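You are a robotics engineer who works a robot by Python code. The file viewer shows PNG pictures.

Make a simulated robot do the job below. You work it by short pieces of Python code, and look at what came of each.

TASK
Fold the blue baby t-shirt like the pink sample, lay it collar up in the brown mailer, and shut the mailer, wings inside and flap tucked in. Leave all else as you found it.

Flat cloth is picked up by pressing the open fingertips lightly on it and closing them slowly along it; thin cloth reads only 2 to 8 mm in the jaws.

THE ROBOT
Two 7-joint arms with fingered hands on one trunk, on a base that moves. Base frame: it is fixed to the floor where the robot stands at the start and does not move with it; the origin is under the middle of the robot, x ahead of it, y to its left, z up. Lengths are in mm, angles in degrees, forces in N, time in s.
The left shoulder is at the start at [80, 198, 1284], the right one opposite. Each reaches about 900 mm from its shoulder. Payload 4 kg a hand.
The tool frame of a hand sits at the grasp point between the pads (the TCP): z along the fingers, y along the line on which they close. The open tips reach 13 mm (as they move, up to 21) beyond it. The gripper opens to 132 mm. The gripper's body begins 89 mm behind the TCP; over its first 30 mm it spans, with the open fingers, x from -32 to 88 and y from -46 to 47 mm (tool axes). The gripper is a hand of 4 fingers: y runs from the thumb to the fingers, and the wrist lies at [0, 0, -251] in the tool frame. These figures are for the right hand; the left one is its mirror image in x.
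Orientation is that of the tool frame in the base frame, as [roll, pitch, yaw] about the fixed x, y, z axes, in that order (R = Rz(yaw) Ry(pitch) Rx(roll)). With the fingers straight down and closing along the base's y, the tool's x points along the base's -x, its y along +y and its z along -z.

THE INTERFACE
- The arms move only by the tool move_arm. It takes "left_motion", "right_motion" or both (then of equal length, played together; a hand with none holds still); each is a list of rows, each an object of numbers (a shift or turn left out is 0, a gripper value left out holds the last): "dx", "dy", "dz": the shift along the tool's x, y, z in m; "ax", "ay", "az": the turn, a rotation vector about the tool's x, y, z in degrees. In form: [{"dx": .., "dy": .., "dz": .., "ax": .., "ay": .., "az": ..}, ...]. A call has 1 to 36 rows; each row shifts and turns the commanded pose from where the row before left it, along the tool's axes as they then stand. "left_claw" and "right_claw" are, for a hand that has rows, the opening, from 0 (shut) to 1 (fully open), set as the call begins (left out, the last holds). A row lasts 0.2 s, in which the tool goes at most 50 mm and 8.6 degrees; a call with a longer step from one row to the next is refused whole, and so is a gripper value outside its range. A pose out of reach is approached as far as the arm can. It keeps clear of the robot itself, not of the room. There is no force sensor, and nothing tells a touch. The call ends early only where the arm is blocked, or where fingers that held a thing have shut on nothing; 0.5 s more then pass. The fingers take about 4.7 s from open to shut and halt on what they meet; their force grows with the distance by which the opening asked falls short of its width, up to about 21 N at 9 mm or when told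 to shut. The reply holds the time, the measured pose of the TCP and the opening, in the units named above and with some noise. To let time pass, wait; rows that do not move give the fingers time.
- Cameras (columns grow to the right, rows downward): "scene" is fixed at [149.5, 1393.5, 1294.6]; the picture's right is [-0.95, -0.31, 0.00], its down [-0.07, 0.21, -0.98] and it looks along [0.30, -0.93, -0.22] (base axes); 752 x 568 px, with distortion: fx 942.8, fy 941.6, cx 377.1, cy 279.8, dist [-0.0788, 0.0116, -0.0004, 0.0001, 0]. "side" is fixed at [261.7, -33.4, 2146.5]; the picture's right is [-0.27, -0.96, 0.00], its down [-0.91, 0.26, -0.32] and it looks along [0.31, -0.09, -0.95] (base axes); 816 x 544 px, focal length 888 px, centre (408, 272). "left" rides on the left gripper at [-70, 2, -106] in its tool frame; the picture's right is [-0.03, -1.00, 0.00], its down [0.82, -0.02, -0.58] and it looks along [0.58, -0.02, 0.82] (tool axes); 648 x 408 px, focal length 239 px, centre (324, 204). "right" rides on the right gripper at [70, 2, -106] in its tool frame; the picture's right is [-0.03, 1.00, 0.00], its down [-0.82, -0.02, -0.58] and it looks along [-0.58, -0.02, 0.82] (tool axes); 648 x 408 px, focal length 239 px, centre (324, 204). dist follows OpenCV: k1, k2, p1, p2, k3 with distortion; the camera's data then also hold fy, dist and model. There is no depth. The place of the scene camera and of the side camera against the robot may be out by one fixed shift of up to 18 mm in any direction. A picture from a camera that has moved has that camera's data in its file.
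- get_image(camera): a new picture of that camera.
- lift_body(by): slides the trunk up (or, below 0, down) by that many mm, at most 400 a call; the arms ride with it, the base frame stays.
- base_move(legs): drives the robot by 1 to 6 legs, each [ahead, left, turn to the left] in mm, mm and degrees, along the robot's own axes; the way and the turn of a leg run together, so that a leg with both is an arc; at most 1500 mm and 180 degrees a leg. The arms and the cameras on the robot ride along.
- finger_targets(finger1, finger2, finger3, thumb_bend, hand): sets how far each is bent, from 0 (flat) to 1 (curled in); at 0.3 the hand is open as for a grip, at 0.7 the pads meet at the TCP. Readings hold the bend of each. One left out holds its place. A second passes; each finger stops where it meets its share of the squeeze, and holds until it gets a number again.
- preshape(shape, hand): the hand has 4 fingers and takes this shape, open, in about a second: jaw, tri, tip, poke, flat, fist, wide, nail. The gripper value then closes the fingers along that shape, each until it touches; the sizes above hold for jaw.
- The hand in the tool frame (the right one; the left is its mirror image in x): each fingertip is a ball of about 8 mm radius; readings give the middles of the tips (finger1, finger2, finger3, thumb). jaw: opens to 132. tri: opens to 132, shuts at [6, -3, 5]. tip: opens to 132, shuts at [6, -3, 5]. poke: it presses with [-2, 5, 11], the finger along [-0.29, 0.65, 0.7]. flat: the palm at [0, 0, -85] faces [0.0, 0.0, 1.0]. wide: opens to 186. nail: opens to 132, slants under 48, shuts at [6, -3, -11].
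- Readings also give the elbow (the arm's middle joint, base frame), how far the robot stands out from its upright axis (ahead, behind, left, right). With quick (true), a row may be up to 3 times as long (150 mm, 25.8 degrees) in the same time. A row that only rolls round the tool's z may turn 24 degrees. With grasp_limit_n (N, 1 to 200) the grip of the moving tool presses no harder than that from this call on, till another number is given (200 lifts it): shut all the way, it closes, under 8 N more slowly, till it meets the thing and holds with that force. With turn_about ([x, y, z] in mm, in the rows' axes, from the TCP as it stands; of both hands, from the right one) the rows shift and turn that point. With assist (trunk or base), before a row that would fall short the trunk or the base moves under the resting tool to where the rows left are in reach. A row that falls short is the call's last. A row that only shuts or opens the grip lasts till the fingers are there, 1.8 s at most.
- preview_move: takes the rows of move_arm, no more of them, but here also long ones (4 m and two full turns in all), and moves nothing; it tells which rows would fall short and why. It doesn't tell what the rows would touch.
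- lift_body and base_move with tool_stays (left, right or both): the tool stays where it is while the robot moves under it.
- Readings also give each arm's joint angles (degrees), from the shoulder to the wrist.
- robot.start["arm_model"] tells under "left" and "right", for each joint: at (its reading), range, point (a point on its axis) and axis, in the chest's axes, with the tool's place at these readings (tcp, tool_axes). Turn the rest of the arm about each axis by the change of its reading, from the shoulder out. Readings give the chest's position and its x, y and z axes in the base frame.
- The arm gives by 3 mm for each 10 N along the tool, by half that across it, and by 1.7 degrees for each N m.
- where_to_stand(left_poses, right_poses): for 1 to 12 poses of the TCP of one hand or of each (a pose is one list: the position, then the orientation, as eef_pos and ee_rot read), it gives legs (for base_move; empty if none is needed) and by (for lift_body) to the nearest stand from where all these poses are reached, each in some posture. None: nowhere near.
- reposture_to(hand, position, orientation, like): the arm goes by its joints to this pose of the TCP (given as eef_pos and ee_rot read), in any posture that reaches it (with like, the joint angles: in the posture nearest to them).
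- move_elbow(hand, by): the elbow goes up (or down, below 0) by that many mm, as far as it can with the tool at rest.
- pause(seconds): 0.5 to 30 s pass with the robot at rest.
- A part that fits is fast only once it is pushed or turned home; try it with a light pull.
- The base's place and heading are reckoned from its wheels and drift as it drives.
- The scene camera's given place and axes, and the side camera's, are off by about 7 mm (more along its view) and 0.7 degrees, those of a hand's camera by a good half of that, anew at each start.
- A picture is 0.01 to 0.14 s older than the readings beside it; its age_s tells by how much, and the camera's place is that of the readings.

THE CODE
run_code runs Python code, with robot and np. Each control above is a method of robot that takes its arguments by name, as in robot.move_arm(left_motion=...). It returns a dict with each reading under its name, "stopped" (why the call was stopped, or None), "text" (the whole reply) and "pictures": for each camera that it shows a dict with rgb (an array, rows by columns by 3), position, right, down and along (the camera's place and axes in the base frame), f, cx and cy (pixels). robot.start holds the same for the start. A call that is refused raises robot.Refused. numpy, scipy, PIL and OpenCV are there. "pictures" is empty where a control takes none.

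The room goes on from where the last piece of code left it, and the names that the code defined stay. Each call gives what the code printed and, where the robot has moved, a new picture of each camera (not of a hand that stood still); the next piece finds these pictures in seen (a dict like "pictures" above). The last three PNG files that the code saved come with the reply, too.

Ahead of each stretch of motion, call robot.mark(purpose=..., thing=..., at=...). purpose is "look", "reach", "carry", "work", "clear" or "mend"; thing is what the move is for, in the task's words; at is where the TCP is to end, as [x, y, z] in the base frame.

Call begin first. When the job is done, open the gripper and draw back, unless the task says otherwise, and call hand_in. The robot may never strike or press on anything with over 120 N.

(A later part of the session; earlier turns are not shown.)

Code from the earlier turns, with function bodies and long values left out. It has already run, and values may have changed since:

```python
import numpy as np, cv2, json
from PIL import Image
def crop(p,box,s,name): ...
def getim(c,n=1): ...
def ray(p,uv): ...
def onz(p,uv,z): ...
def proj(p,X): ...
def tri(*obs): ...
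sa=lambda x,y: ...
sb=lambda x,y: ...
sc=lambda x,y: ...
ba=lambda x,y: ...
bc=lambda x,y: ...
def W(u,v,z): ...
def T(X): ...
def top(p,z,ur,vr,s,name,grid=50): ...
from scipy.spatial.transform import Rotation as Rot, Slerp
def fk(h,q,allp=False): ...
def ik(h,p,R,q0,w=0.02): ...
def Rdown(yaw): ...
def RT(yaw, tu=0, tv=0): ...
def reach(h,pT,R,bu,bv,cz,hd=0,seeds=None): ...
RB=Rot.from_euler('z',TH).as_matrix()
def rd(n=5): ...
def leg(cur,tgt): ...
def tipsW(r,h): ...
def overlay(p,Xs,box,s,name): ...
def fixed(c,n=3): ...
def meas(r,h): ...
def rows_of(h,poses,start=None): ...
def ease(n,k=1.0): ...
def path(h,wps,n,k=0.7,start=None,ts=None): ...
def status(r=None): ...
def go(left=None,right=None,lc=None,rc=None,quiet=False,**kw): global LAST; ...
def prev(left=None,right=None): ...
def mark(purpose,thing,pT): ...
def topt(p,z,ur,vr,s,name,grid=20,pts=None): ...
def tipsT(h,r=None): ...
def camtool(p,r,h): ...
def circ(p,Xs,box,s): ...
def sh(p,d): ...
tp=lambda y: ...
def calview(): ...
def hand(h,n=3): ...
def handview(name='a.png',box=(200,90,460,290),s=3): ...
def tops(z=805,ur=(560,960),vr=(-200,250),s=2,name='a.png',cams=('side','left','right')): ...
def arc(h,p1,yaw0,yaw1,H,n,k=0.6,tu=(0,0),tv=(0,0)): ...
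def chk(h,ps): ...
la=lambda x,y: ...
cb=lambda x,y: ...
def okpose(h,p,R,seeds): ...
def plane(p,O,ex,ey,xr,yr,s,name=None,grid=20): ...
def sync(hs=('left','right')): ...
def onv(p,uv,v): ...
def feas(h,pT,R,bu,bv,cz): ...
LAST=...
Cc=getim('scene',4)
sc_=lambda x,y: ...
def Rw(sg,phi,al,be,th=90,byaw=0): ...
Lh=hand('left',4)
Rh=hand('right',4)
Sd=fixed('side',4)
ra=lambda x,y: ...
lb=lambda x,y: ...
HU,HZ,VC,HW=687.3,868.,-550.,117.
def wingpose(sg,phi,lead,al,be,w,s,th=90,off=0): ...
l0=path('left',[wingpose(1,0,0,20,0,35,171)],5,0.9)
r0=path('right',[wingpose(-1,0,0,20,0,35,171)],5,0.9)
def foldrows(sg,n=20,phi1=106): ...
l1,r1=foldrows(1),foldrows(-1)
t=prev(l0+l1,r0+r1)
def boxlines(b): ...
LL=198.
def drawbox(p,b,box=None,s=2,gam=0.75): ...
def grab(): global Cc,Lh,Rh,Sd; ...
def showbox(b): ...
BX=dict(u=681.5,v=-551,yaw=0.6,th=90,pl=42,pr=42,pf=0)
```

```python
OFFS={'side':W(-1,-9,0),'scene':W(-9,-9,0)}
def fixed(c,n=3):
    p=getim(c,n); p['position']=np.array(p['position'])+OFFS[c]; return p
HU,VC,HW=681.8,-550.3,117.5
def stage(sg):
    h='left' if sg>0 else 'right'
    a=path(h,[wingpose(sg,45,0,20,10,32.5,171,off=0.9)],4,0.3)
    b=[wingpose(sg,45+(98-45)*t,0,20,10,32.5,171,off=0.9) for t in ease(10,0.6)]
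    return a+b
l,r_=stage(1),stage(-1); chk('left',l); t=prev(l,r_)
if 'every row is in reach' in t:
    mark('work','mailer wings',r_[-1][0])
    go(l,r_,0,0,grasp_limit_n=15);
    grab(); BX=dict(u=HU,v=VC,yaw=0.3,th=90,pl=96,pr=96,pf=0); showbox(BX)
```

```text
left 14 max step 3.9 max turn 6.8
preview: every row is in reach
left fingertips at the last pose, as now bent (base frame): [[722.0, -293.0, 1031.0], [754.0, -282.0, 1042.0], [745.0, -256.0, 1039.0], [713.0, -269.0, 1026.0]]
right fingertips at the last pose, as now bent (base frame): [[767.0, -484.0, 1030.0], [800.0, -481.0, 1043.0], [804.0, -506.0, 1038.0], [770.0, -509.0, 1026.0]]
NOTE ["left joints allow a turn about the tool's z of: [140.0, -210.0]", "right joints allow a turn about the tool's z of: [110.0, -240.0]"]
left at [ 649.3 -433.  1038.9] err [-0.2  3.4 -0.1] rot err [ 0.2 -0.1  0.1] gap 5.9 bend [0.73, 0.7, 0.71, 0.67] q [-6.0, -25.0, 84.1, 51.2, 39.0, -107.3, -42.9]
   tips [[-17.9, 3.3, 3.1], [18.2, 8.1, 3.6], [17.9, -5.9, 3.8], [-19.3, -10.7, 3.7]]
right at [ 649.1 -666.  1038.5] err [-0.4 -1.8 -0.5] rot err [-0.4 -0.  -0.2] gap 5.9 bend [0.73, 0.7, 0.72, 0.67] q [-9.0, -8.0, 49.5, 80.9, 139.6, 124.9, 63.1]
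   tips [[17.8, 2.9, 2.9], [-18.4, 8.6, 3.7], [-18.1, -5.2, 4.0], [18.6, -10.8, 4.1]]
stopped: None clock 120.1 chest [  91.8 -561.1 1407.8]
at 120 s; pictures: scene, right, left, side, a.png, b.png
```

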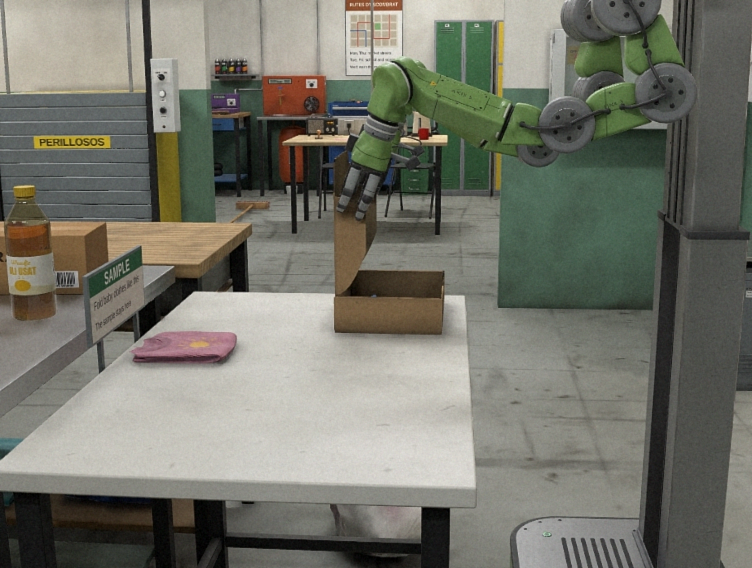

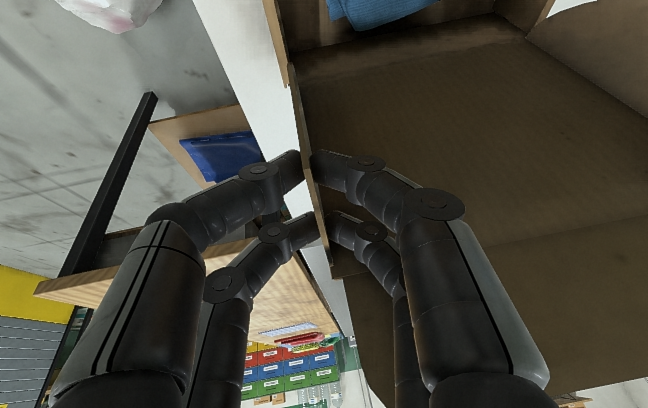

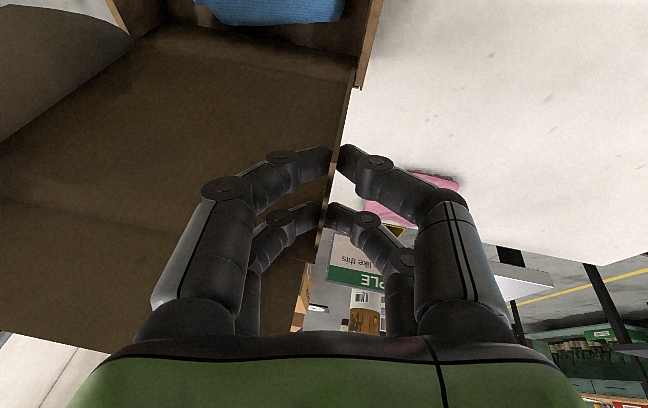

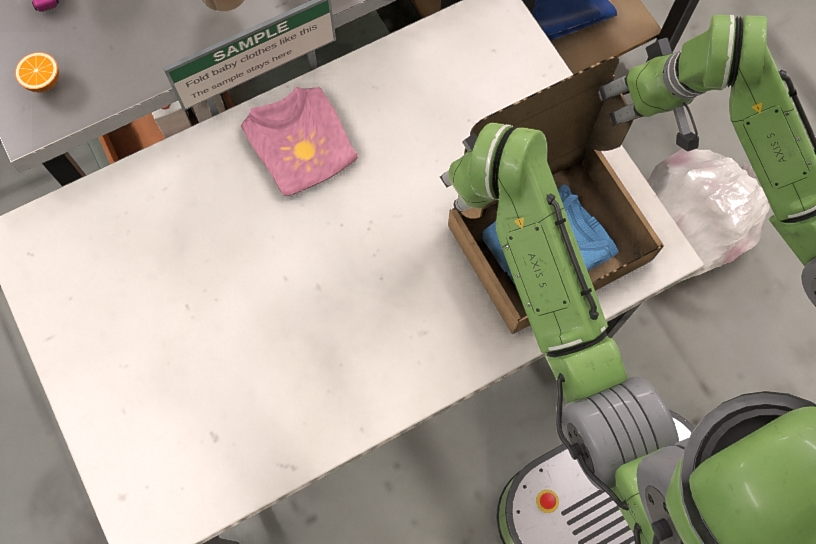

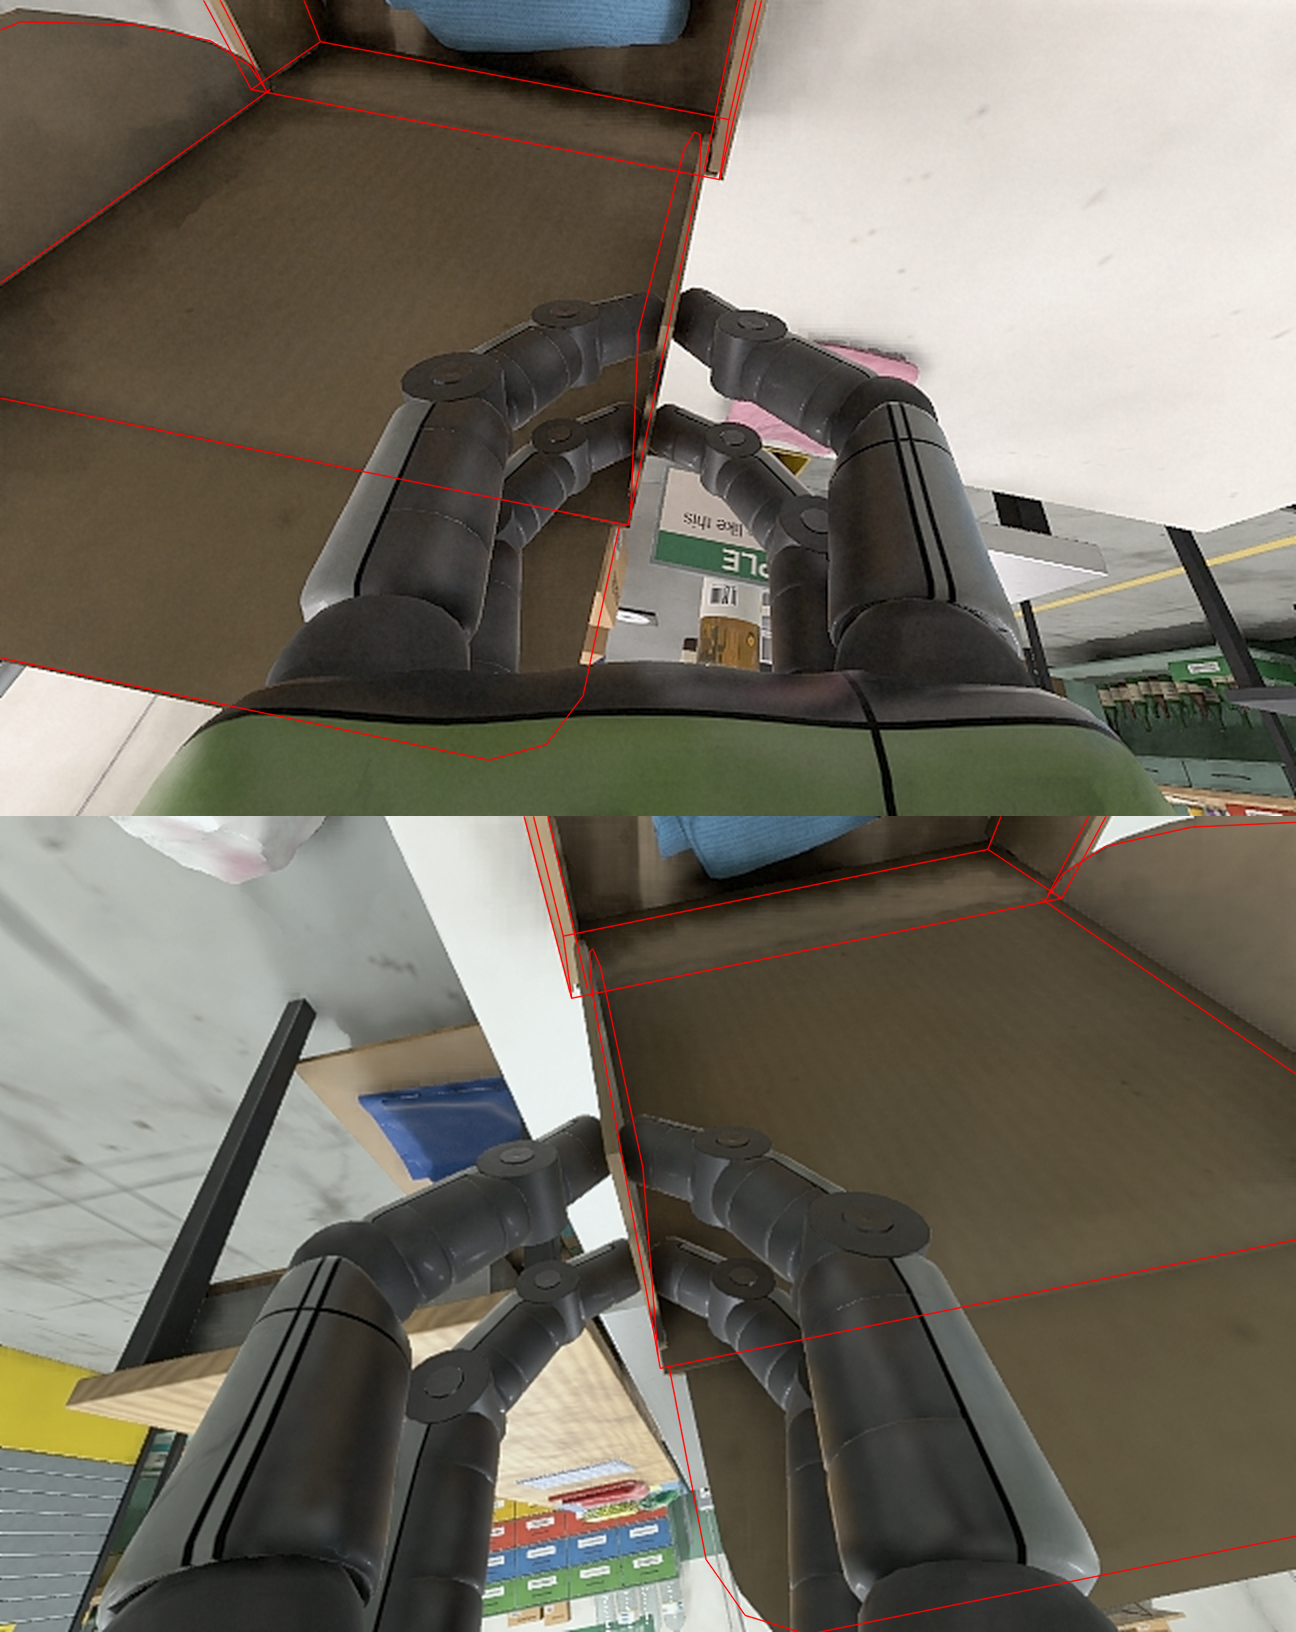

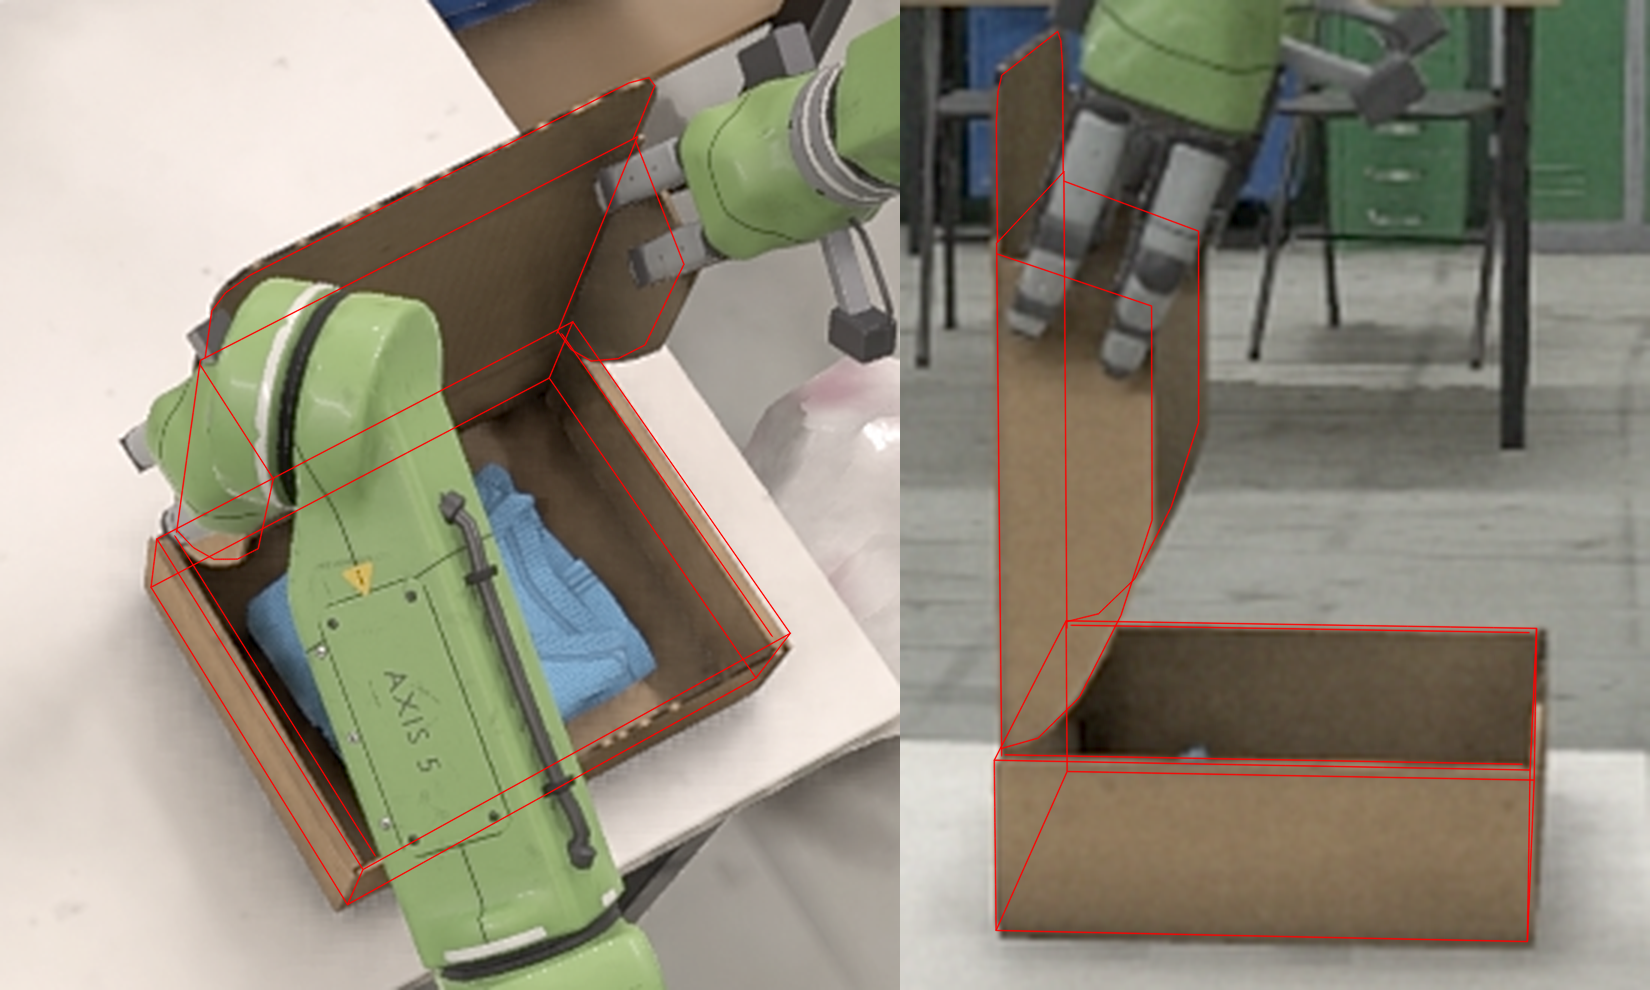

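```python
def armpts(h,q,ch):
    t,R,P=fk(h,q,True); return P+ch
ch=T(LAST['chest position'])
for db,dzc in ((0,0),(0,-120),(-100,0),(-100,-120)):
  for be in (10,25):
    print('--- base',db,'trunk',dzc,'beta',be)
    for h,sg in (('right',-1),):
        q=np.array(LAST[h+'_joint angles'])
        for th in (75,60,45,35,28):
            p,R=wingpose(sg,102,0,20,be,32.5,171,th=th); c=ch+[db,0,dzc]
            q,e=ik(h,p-c,R,q); P=armpts(h,q,np.zeros(3)); print(th,p,q,round(e,1),'J3',P[2],'elbow z',round(P[3][2]+c[2]))
```

```text
--- base 0 trunk 0 beta 10
75 [ 606.8 -661.  1024.9] [-14.2 -24.4  41.2 103.1 146.4 100.   82.2] 0.0 J3 [  11.8 -214.7 -152.8] elbow z 1105
60 [ 568.8 -661.  1000.2] [-19.8 -37.   29.2 114.4 150.3  65.9 102.3] 0.0 J3 [ -15.9 -231.9 -134.1] elbow z 1102
45 [ 538.4 -661.   966.4] [-27.8 -39.5  13.5 114.1 128.8  34.8 142.1] 0.0 J3 [ -15.4 -247.4 -129.5] elbow z 1111
35 [ 523.5 -661.   940. ] [-30.5 -27.8 -11.9 119.7 102.4  28.1 171. ] 16.6 J3 [  11.7 -237.4 -148.5] elbow z 1107
28 [ 515.9 -661.   920.2] [-23.7 -28.1 -12.1 117.9 105.3  16.9 171. ] 48.6 J3 [   6.6 -229.5 -148. ] elbow z 1108
--- base 0 trunk 0 beta 25
75 [ 606.8 -661.  1024.9] [ -4.2   2.8 -11.6 133.9 163.  104.   71.3] 10.8 J3 [  87.4 -197.1 -167.5] elbow z 1069
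60 [ 568.8 -661.  1000.2] [-15.4 -15.8 -12.7 137.9 163.   64.3  93.1] 33.4 J3 [  35.1 -209.9 -161.5] elbow z 1081
45 [ 538.4 -661.   966.4] [-18.8 -21.7 -25.  131.1 163.   15.2 117.5] 26.2 J3 [  20.4 -217.7 -156. ] elbow z 1110
35 [ 523.5 -661.   940. ] [ -4.9 -21.5 -25.  118.6 121.  -20.1 171. ] 0.2 J3 [  17.9 -203.  -156.2] elbow z 1110
28 [ 515.9 -661.   920.2] [ -5.2 -19.5 -24.2 107.  153.8 -32.1 141.7] 0.0 J3 [  23.2 -202.8 -158.2] elbow z 1103
--- base 0 trunk -120 beta 10
75 [ 606.8 -661.  1024.9] [-14.2 -21.2  58.1 102.1 131.4 128.   66.3] 0.0 J3 [  20.2 -212.6 -156.5] elbow z 1019
60 [ 568.8 -661.  1000.2] [-19.8 -34.8  41.  123.9 141.6  94.7  87. ] 0.0 J3 [ -11.1 -230.1 -137.8] elbow z 987
45 [ 538.4 -661.   966.4] [-27.7 -44.3  23.4 130.4 138.1  55.7 116.8] 0.0 J3 [ -24.8 -252.3 -120.1] elbow z 998
35 [ 523.5 -661.   940. ] [-33.6 -43.5  10.9 128.  114.7  38.7 150.1] 0.0 J3 [ -17.3 -261.7 -121.7] elbow z 1005
28 [ 515.9 -661.   920.2] [-36.7 -32.2 -12.  133.   94.1  36.8 171. ] 7.6 J3 [   7.3 -251.3 -142. ] elbow z 1000
--- base 0 trunk -120 beta 25
75 [ 606.8 -661.  1024.9] [ -2.  -20.9  50.8 108.1 158.2 120.3  65.1] 0.0 J3 [  19.1 -199.8 -156.7] elbow z 1004
60 [ 568.8 -661.  1000.2] [ -6.5 -12.5   2.2 146.  163.   98.   73.7] 11.8 J3 [  43.  -201.9 -163.8] elbow z 952
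45 [ 538.4 -661.   966.4] [-19.1 -30.1  -7.1 146.  163.   44.9 101. ] 26.7 J3 [  -0.5 -225.2 -145.2] elbow z 987
35 [ 523.5 -661.   940. ] [-19.  -27.5 -25.  143.9 163.   12.6 115.8] 20.5 J3 [   5.7 -222.9 -148.8] elbow z 1008
28 [ 515.9 -661.   920.2] [ -7.9 -27.4 -25.  134.4 118.5 -15.  171. ] 4.8 J3 [   2.4 -208.4 -148.9] elbow z 1008
--- base -100 trunk 0 beta 10
75 [ 606.8 -661.  1024.9] [-10.6  -5.9  39.2  83.4 150.4  95.7  81. ] 0.0 J3 [  62.1 -200.9 -166.9] elbow z 1121
60 [ 568.8 -661.  1000.2] [-13.5 -20.3  31.6  97.2 155.9  67.   94.6] 0.0 J3 [  22.4 -211.4 -157.4] elbow z 1093
45 [ 538.4 -661.   966.4] [-17.  -26.4  19.9  99.3 150.5  32.7 118.6] 0.0 J3 [   7.8 -219.5 -150.4] elbow z 1086
35 [ 523.5 -661.   940. ] [-19.1 -19.3   0.7 100.1 108.   16.1 169.2] 0.1 J3 [  26.6 -215.9 -158.4] elbow z 1079
28 [ 515.9 -661.   920.2] [-16.1 -13.6 -11.9 105.1 107.6   9.6 171. ] 30.5 J3 [  41.2 -208.6 -163.1] elbow z 1078
--- base -100 trunk 0 beta 25
75 [ 606.8 -661.  1024.9] [ -4.1  19.  -12.  115.3 163.  101.1  72. ] 17.3 J3 [ 133.6 -193.8 -158.5] elbow z 1087
60 [ 568.8 -661.  1000.2] [-11.3   2.  -12.  123.5 163.   71.2  87.3] 39.9 J3 [  84.9 -196.6 -167.6] elbow z 1069
45 [ 538.4 -661.   966.4] [-15.8  -5.  -25.  120.5 163.   22.3 112.6] 40.9 J3 [  65.  -201.7 -167.1] elbow z 1077
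35 [ 523.5 -661.   940. ] [ -5.3  -5.5 -25.  106.3 120.2 -17.4 171. ] 13.0 J3 [  63.  -199.2 -167. ] elbow z 1078
28 [ 515.9 -661.   920.2] [ -2.7  -4.1 -25.   98.2 140.7 -28.6 153.3] 0.0 J3 [  67.  -198.3 -167.3] elbow z 1076
--- base -100 trunk -120 beta 10
75 [ 606.8 -661.  1024.9] [-10.6  -1.2  51.5  83.5 138.7 119.6  69.1] 0.0 J3 [  75.7 -198.4 -167.7] elbow z 1041
60 [ 568.8 -661.  1000.2] [-13.5 -17.7  42.3 104.7 147.3  92.9  83. ] 0.0 J3 [  29.6 -209.6 -159.9] elbow z 990
45 [ 538.4 -661.   966.4] [-17.  -28.9  29.4 113.8 151.7  56.9 101.7] 0.0 J3 [   1.3 -221.4 -146.9] elbow z 973
35 [ 523.5 -661.   940. ] [-19.1 -30.8  19.1 113.3 143.6  32.8 122.6] 0.0 J3 [  -2.1 -225.9 -144.2] elbow z 972
28 [ 515.9 -661.   920.2] [-20.3 -26.3   6.6 112.9 118.6  20.2 153.6] 0.0 J3 [   9.3 -223.5 -150.5] elbow z 967
--- base -100 trunk -120 beta 25
75 [ 606.8 -661.  1024.9] [ -1.5  -2.7  47.7  87.4 162.6 112.7  67.1] 0.0 J3 [  71.2 -197.9 -167.6] elbow z 1027
60 [ 568.8 -661.  1000.2] [ -5.1  11.3 -11.7 136.1 163.   98.9  72.4] 15.4 J3 [ 112.  -194.8 -164.4] elbow z 955
45 [ 538.4 -661.   966.4] [-14.3  -7.6 -11.8 137.  163.   57.1  92.9] 37.5 J3 [  57.7 -203.2 -166.3] elbow z 951
35 [ 523.5 -661.   940. ] [-16.2  -9.5 -25.  134.  163.   21.9 110.2] 36.6 J3 [  52.5 -205.4 -165.5] elbow z 963
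28 [ 515.9 -661.   920.2] [-14.1 -10.9 -25.  124.9 163.    0.7 119.6] 29.9 J3 [  48.2 -205.5 -164.7] elbow z 966
at 120 s; pictures: none, as the robot has not moved
```

```python
l=path('left',[wingpose(1,84,0,20,10,34,171,off=0.9)],8,0.6); r_=path('right',[wingpose(-1,84,0,20,10,34,171,off=0.9)],8,0.6)
mark('clear','mailer wings',r_[-1][0])
go(l,r_,42/132,42/132);
grab(); BX=dict(u=681,v=-549.7,yaw=0.3,th=90,pl=65,pr=65,pf=0); showbox(BX)
```

```text
NOTE ["left joints allow a turn about the tool's z of: [120.0, -230.0]", "right joints allow a turn about the tool's z of: [130.0, -220.0]"]
left at [ 647.5 -426.9 1039.9] err [-0.6  1.5  0.9] rot err [0.1 0.1 0.1] gap 27.7 bend [0.7, 0.69, 0.67, 0.59] q [-1.9, -22.7, 83.2, 49.9, 47.3, -110.9, -57.8]
   tips [[-18.0, 11.2, 3.3], [18.1, 11.5, 2.9], [18.4, -15.4, 2.5], [-17.7, -23.4, 4.0]]
right at [ 647.1 -671.8 1039.8] err [-1.   0.5  0.8] rot err [-0.3 -0.  -0. ] gap 24.4 bend [0.72, 0.71, 0.7, 0.6] q [-4.9, -10.0, 55.4, 74.9, 146.5, 124.9, 47.0]
   tips [[18.0, 6.9, 1.3], [-17.9, 8.9, 1.8], [-17.2, -10.8, 1.7], [18.2, -21.6, 4.0]]
stopped: None clock 122.4 chest [  91.3 -560.9 1407.8]
at 123 s; pictures: scene, right, left, side, a.png, b.png
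```

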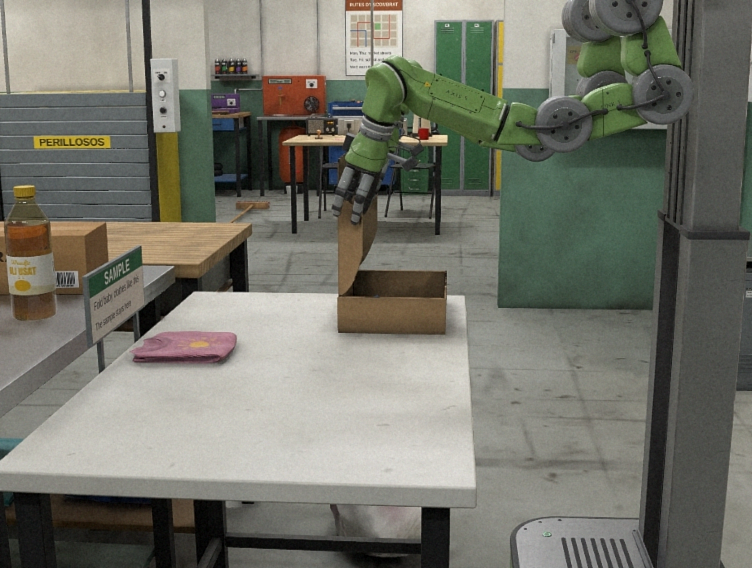

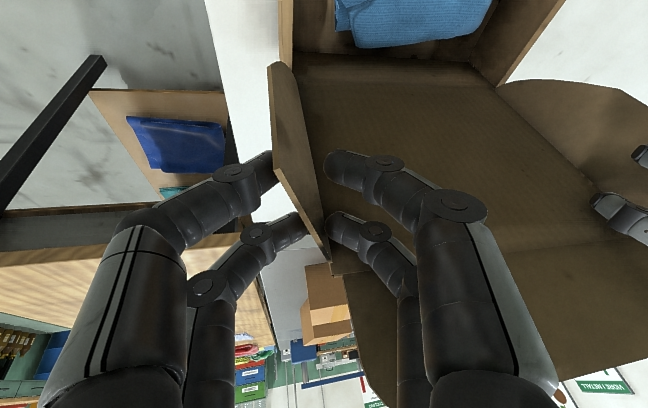

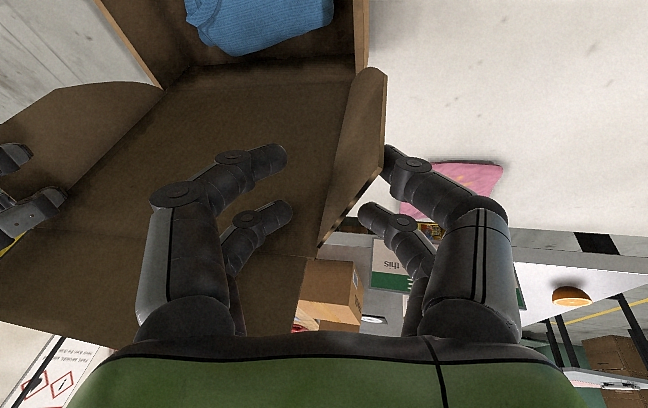

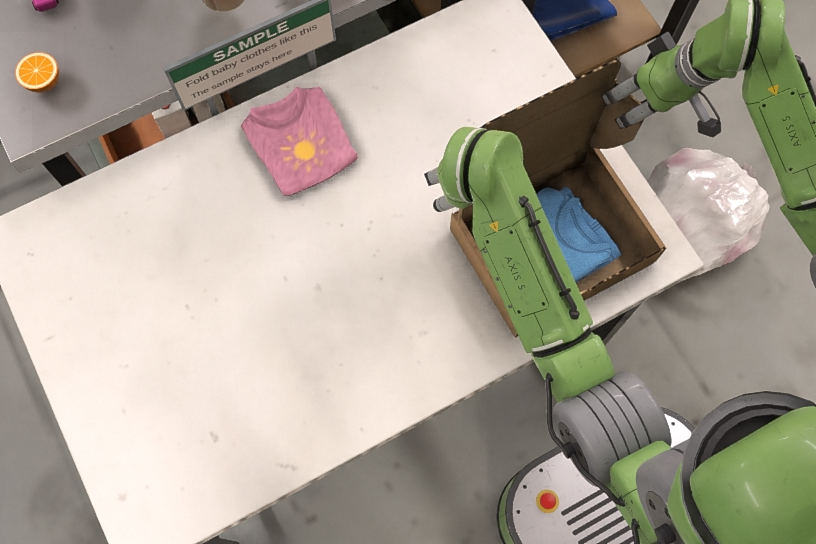

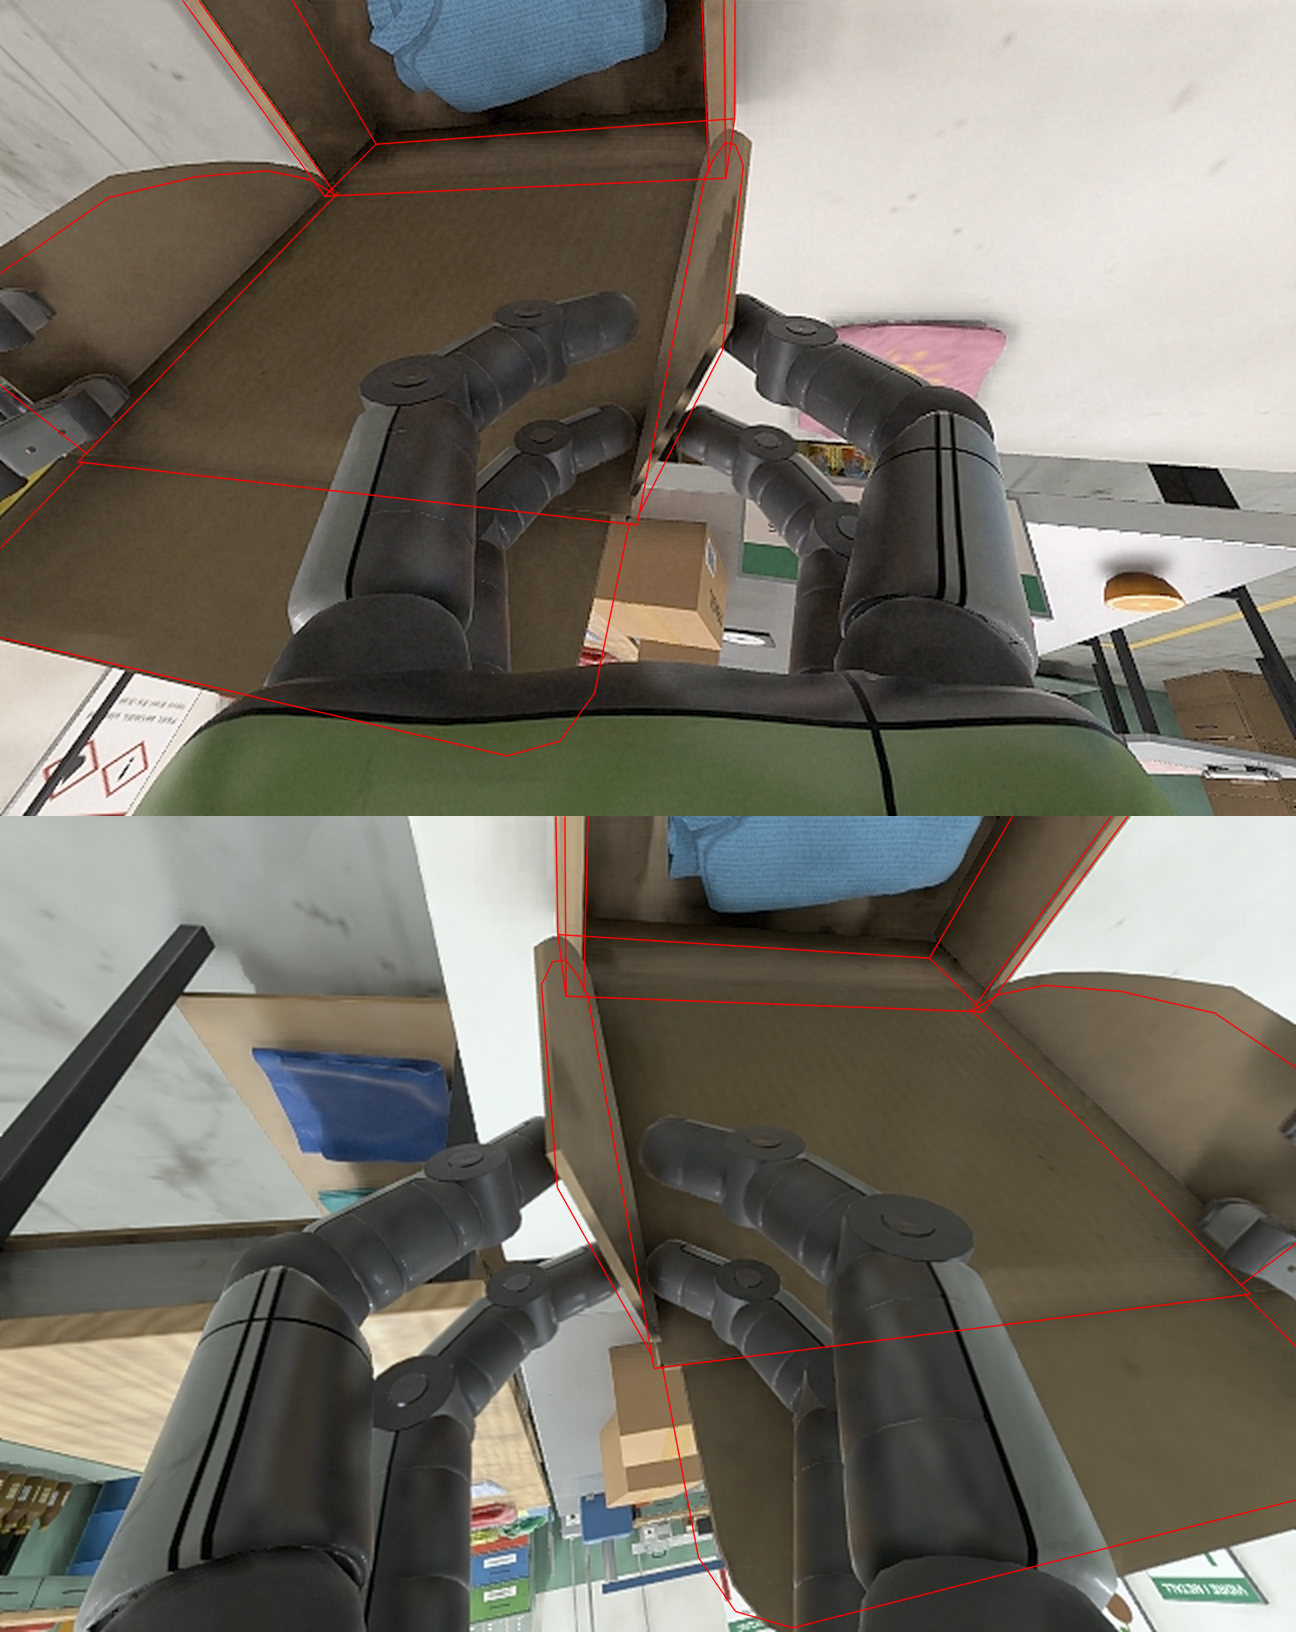

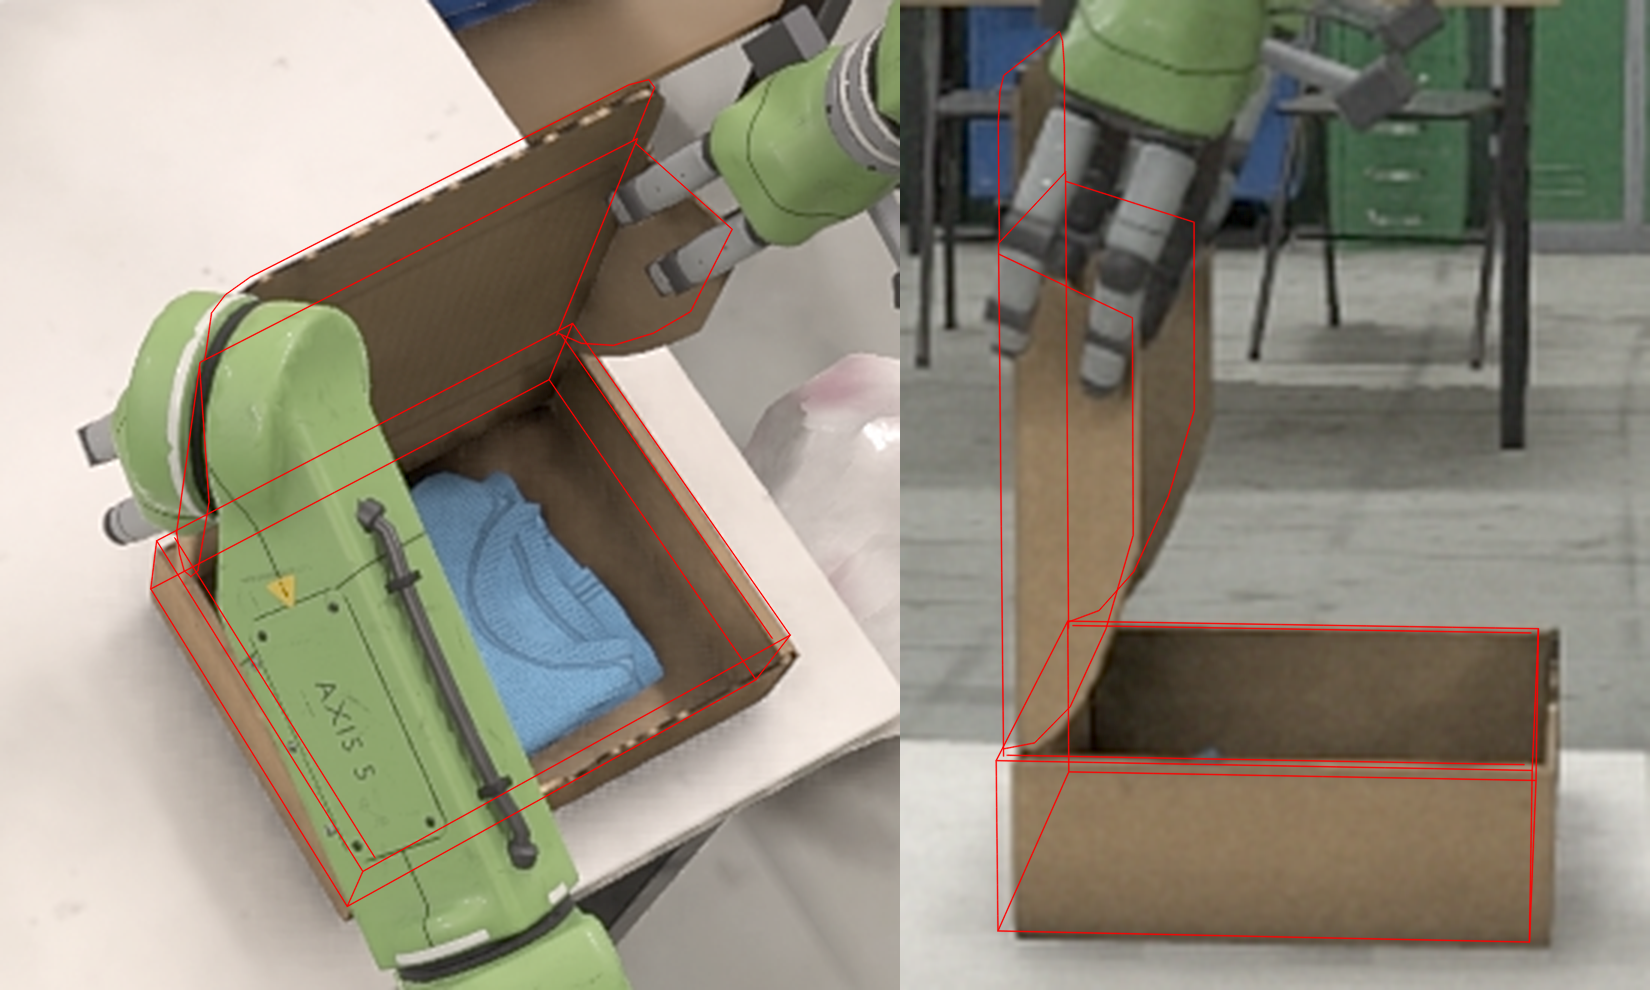

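```python
grab(); BX=dict(u=675,v=-549.5,yaw=-0.4,th=90,pl=55,pr=55,pf=0); showbox(BX)
```

```text
at 123 s; pictures: a.png, b.png
```

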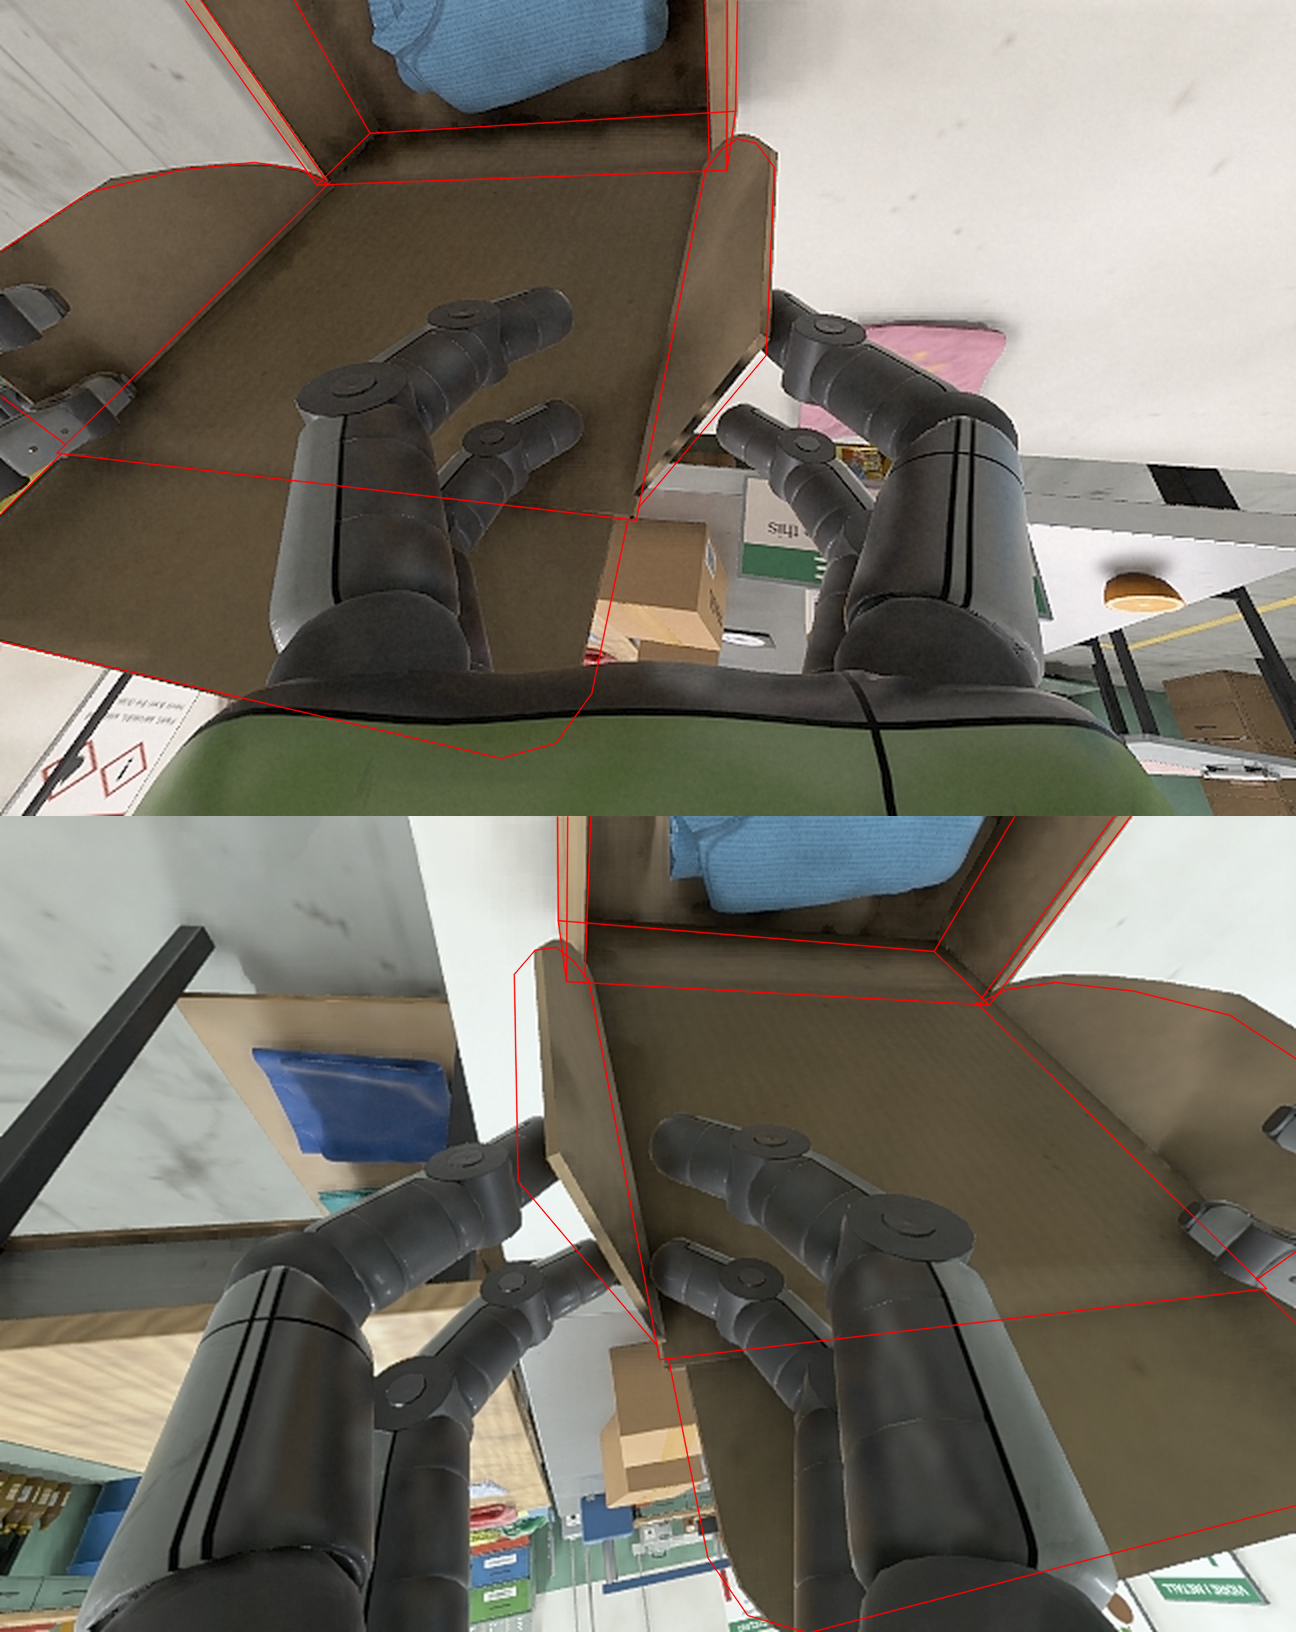

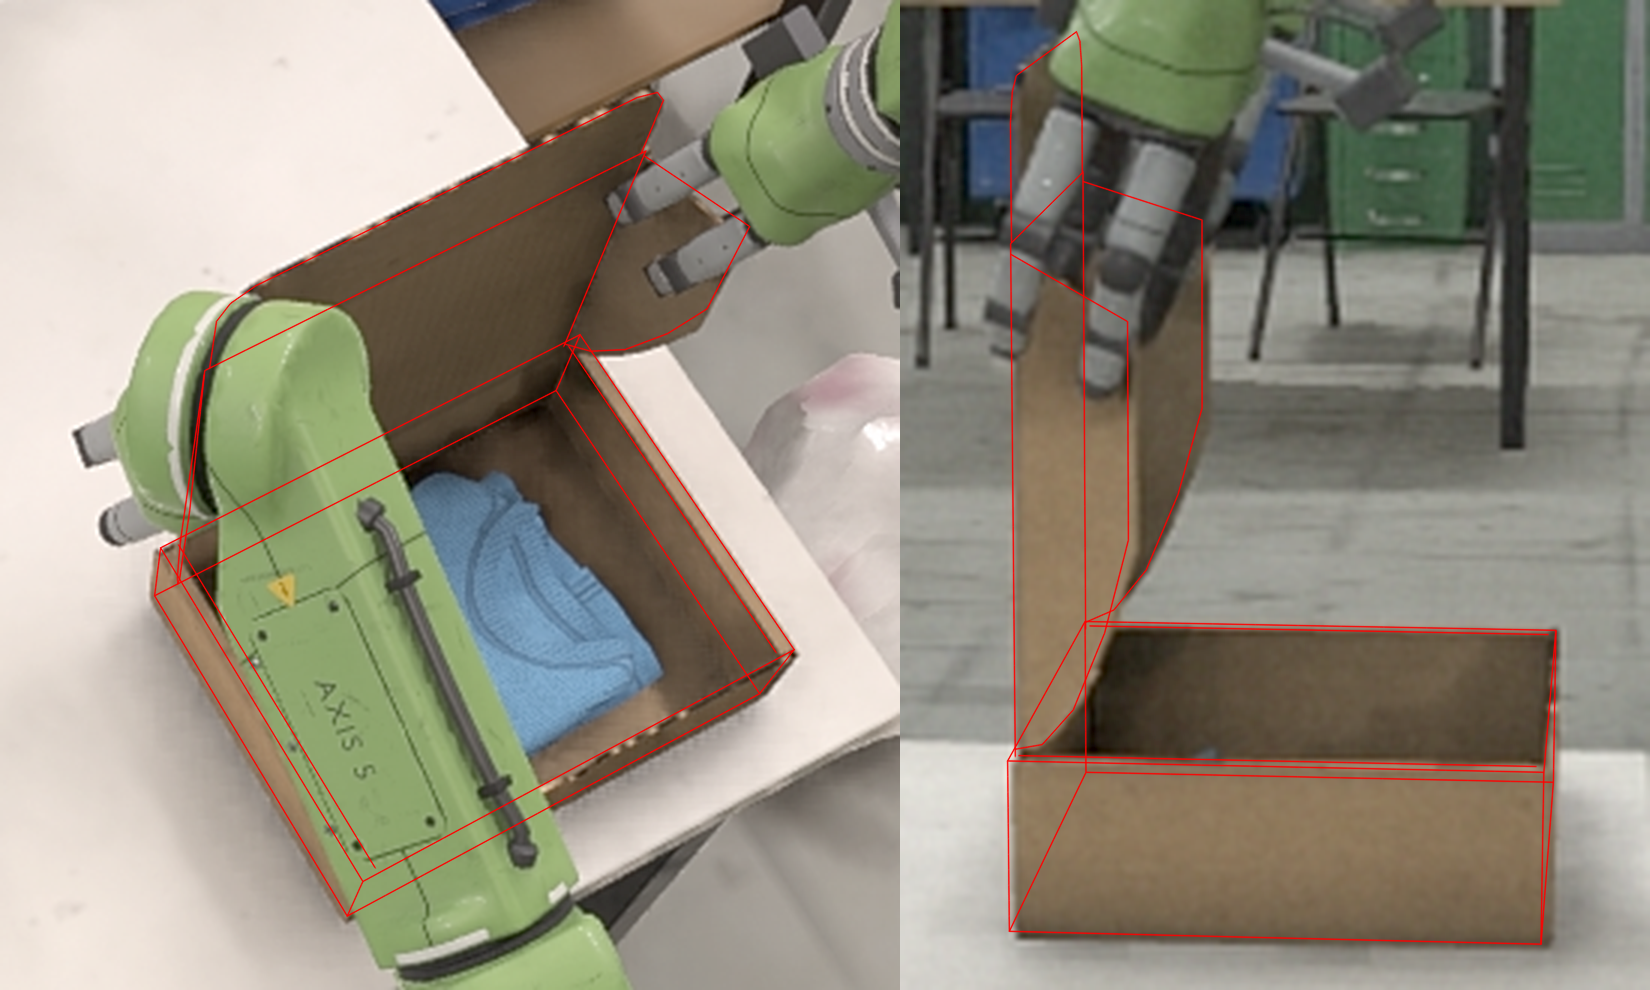

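```python
l=path('left',[wingpose(1,74,0,20,10,37,173,off=2)],5,0.6); r_=path('right',[wingpose(-1,74,0,20,10,37,173,off=2)],5,0.6)
mark('clear','mailer wings',r_[-1][0])
go(l,r_,44/132,46/132,grasp_limit_n=200);
grab(); BX=dict(u=675,v=-549.5,yaw=-0.4,th=90,pl=50,pr=50,pf=0); showbox(BX)
```

```text
NOTE ["left joints allow a turn about the tool's z of: [120.0, -240.0]", "right joints allow a turn about the tool's z of: [140.0, -210.0]"]
left at [ 646.9 -419.3 1041.6] err [0.1 1.4 0.6] rot err [ 0.1 -0.   0. ] gap 43.9 bend [0.57, 0.57, 0.57, 0.57] q [1.0, -19.9, 82.3, 47.9, 53.3, -114.6, -67.9]
   tips [[-18.5, 29.1, 4.8], [18.3, 30.1, 4.9], [17.7, -30.8, 5.2], [-18.3, -29.4, 5.9]]
right at [ 645.7 -679.1 1041.1] err [-1.1  0.9  0.1] rot err [ 0.2 -0.3  0. ] gap 45.5 bend [0.56, 0.56, 0.56, 0.56] q [-1.6, -9.3, 56.6, 72.3, 149.7, 127.3, 34.2]
   tips [[17.7, 31.2, 5.9], [-18.5, 31.2, 4.7], [-18.0, -30.5, 5.0], [17.9, -31.5, 5.5]]
stopped: None clock 124.6 chest [  91.4 -561.  1407.8]
at 125 s; pictures: scene, right, left, side, a.png, b.png
```

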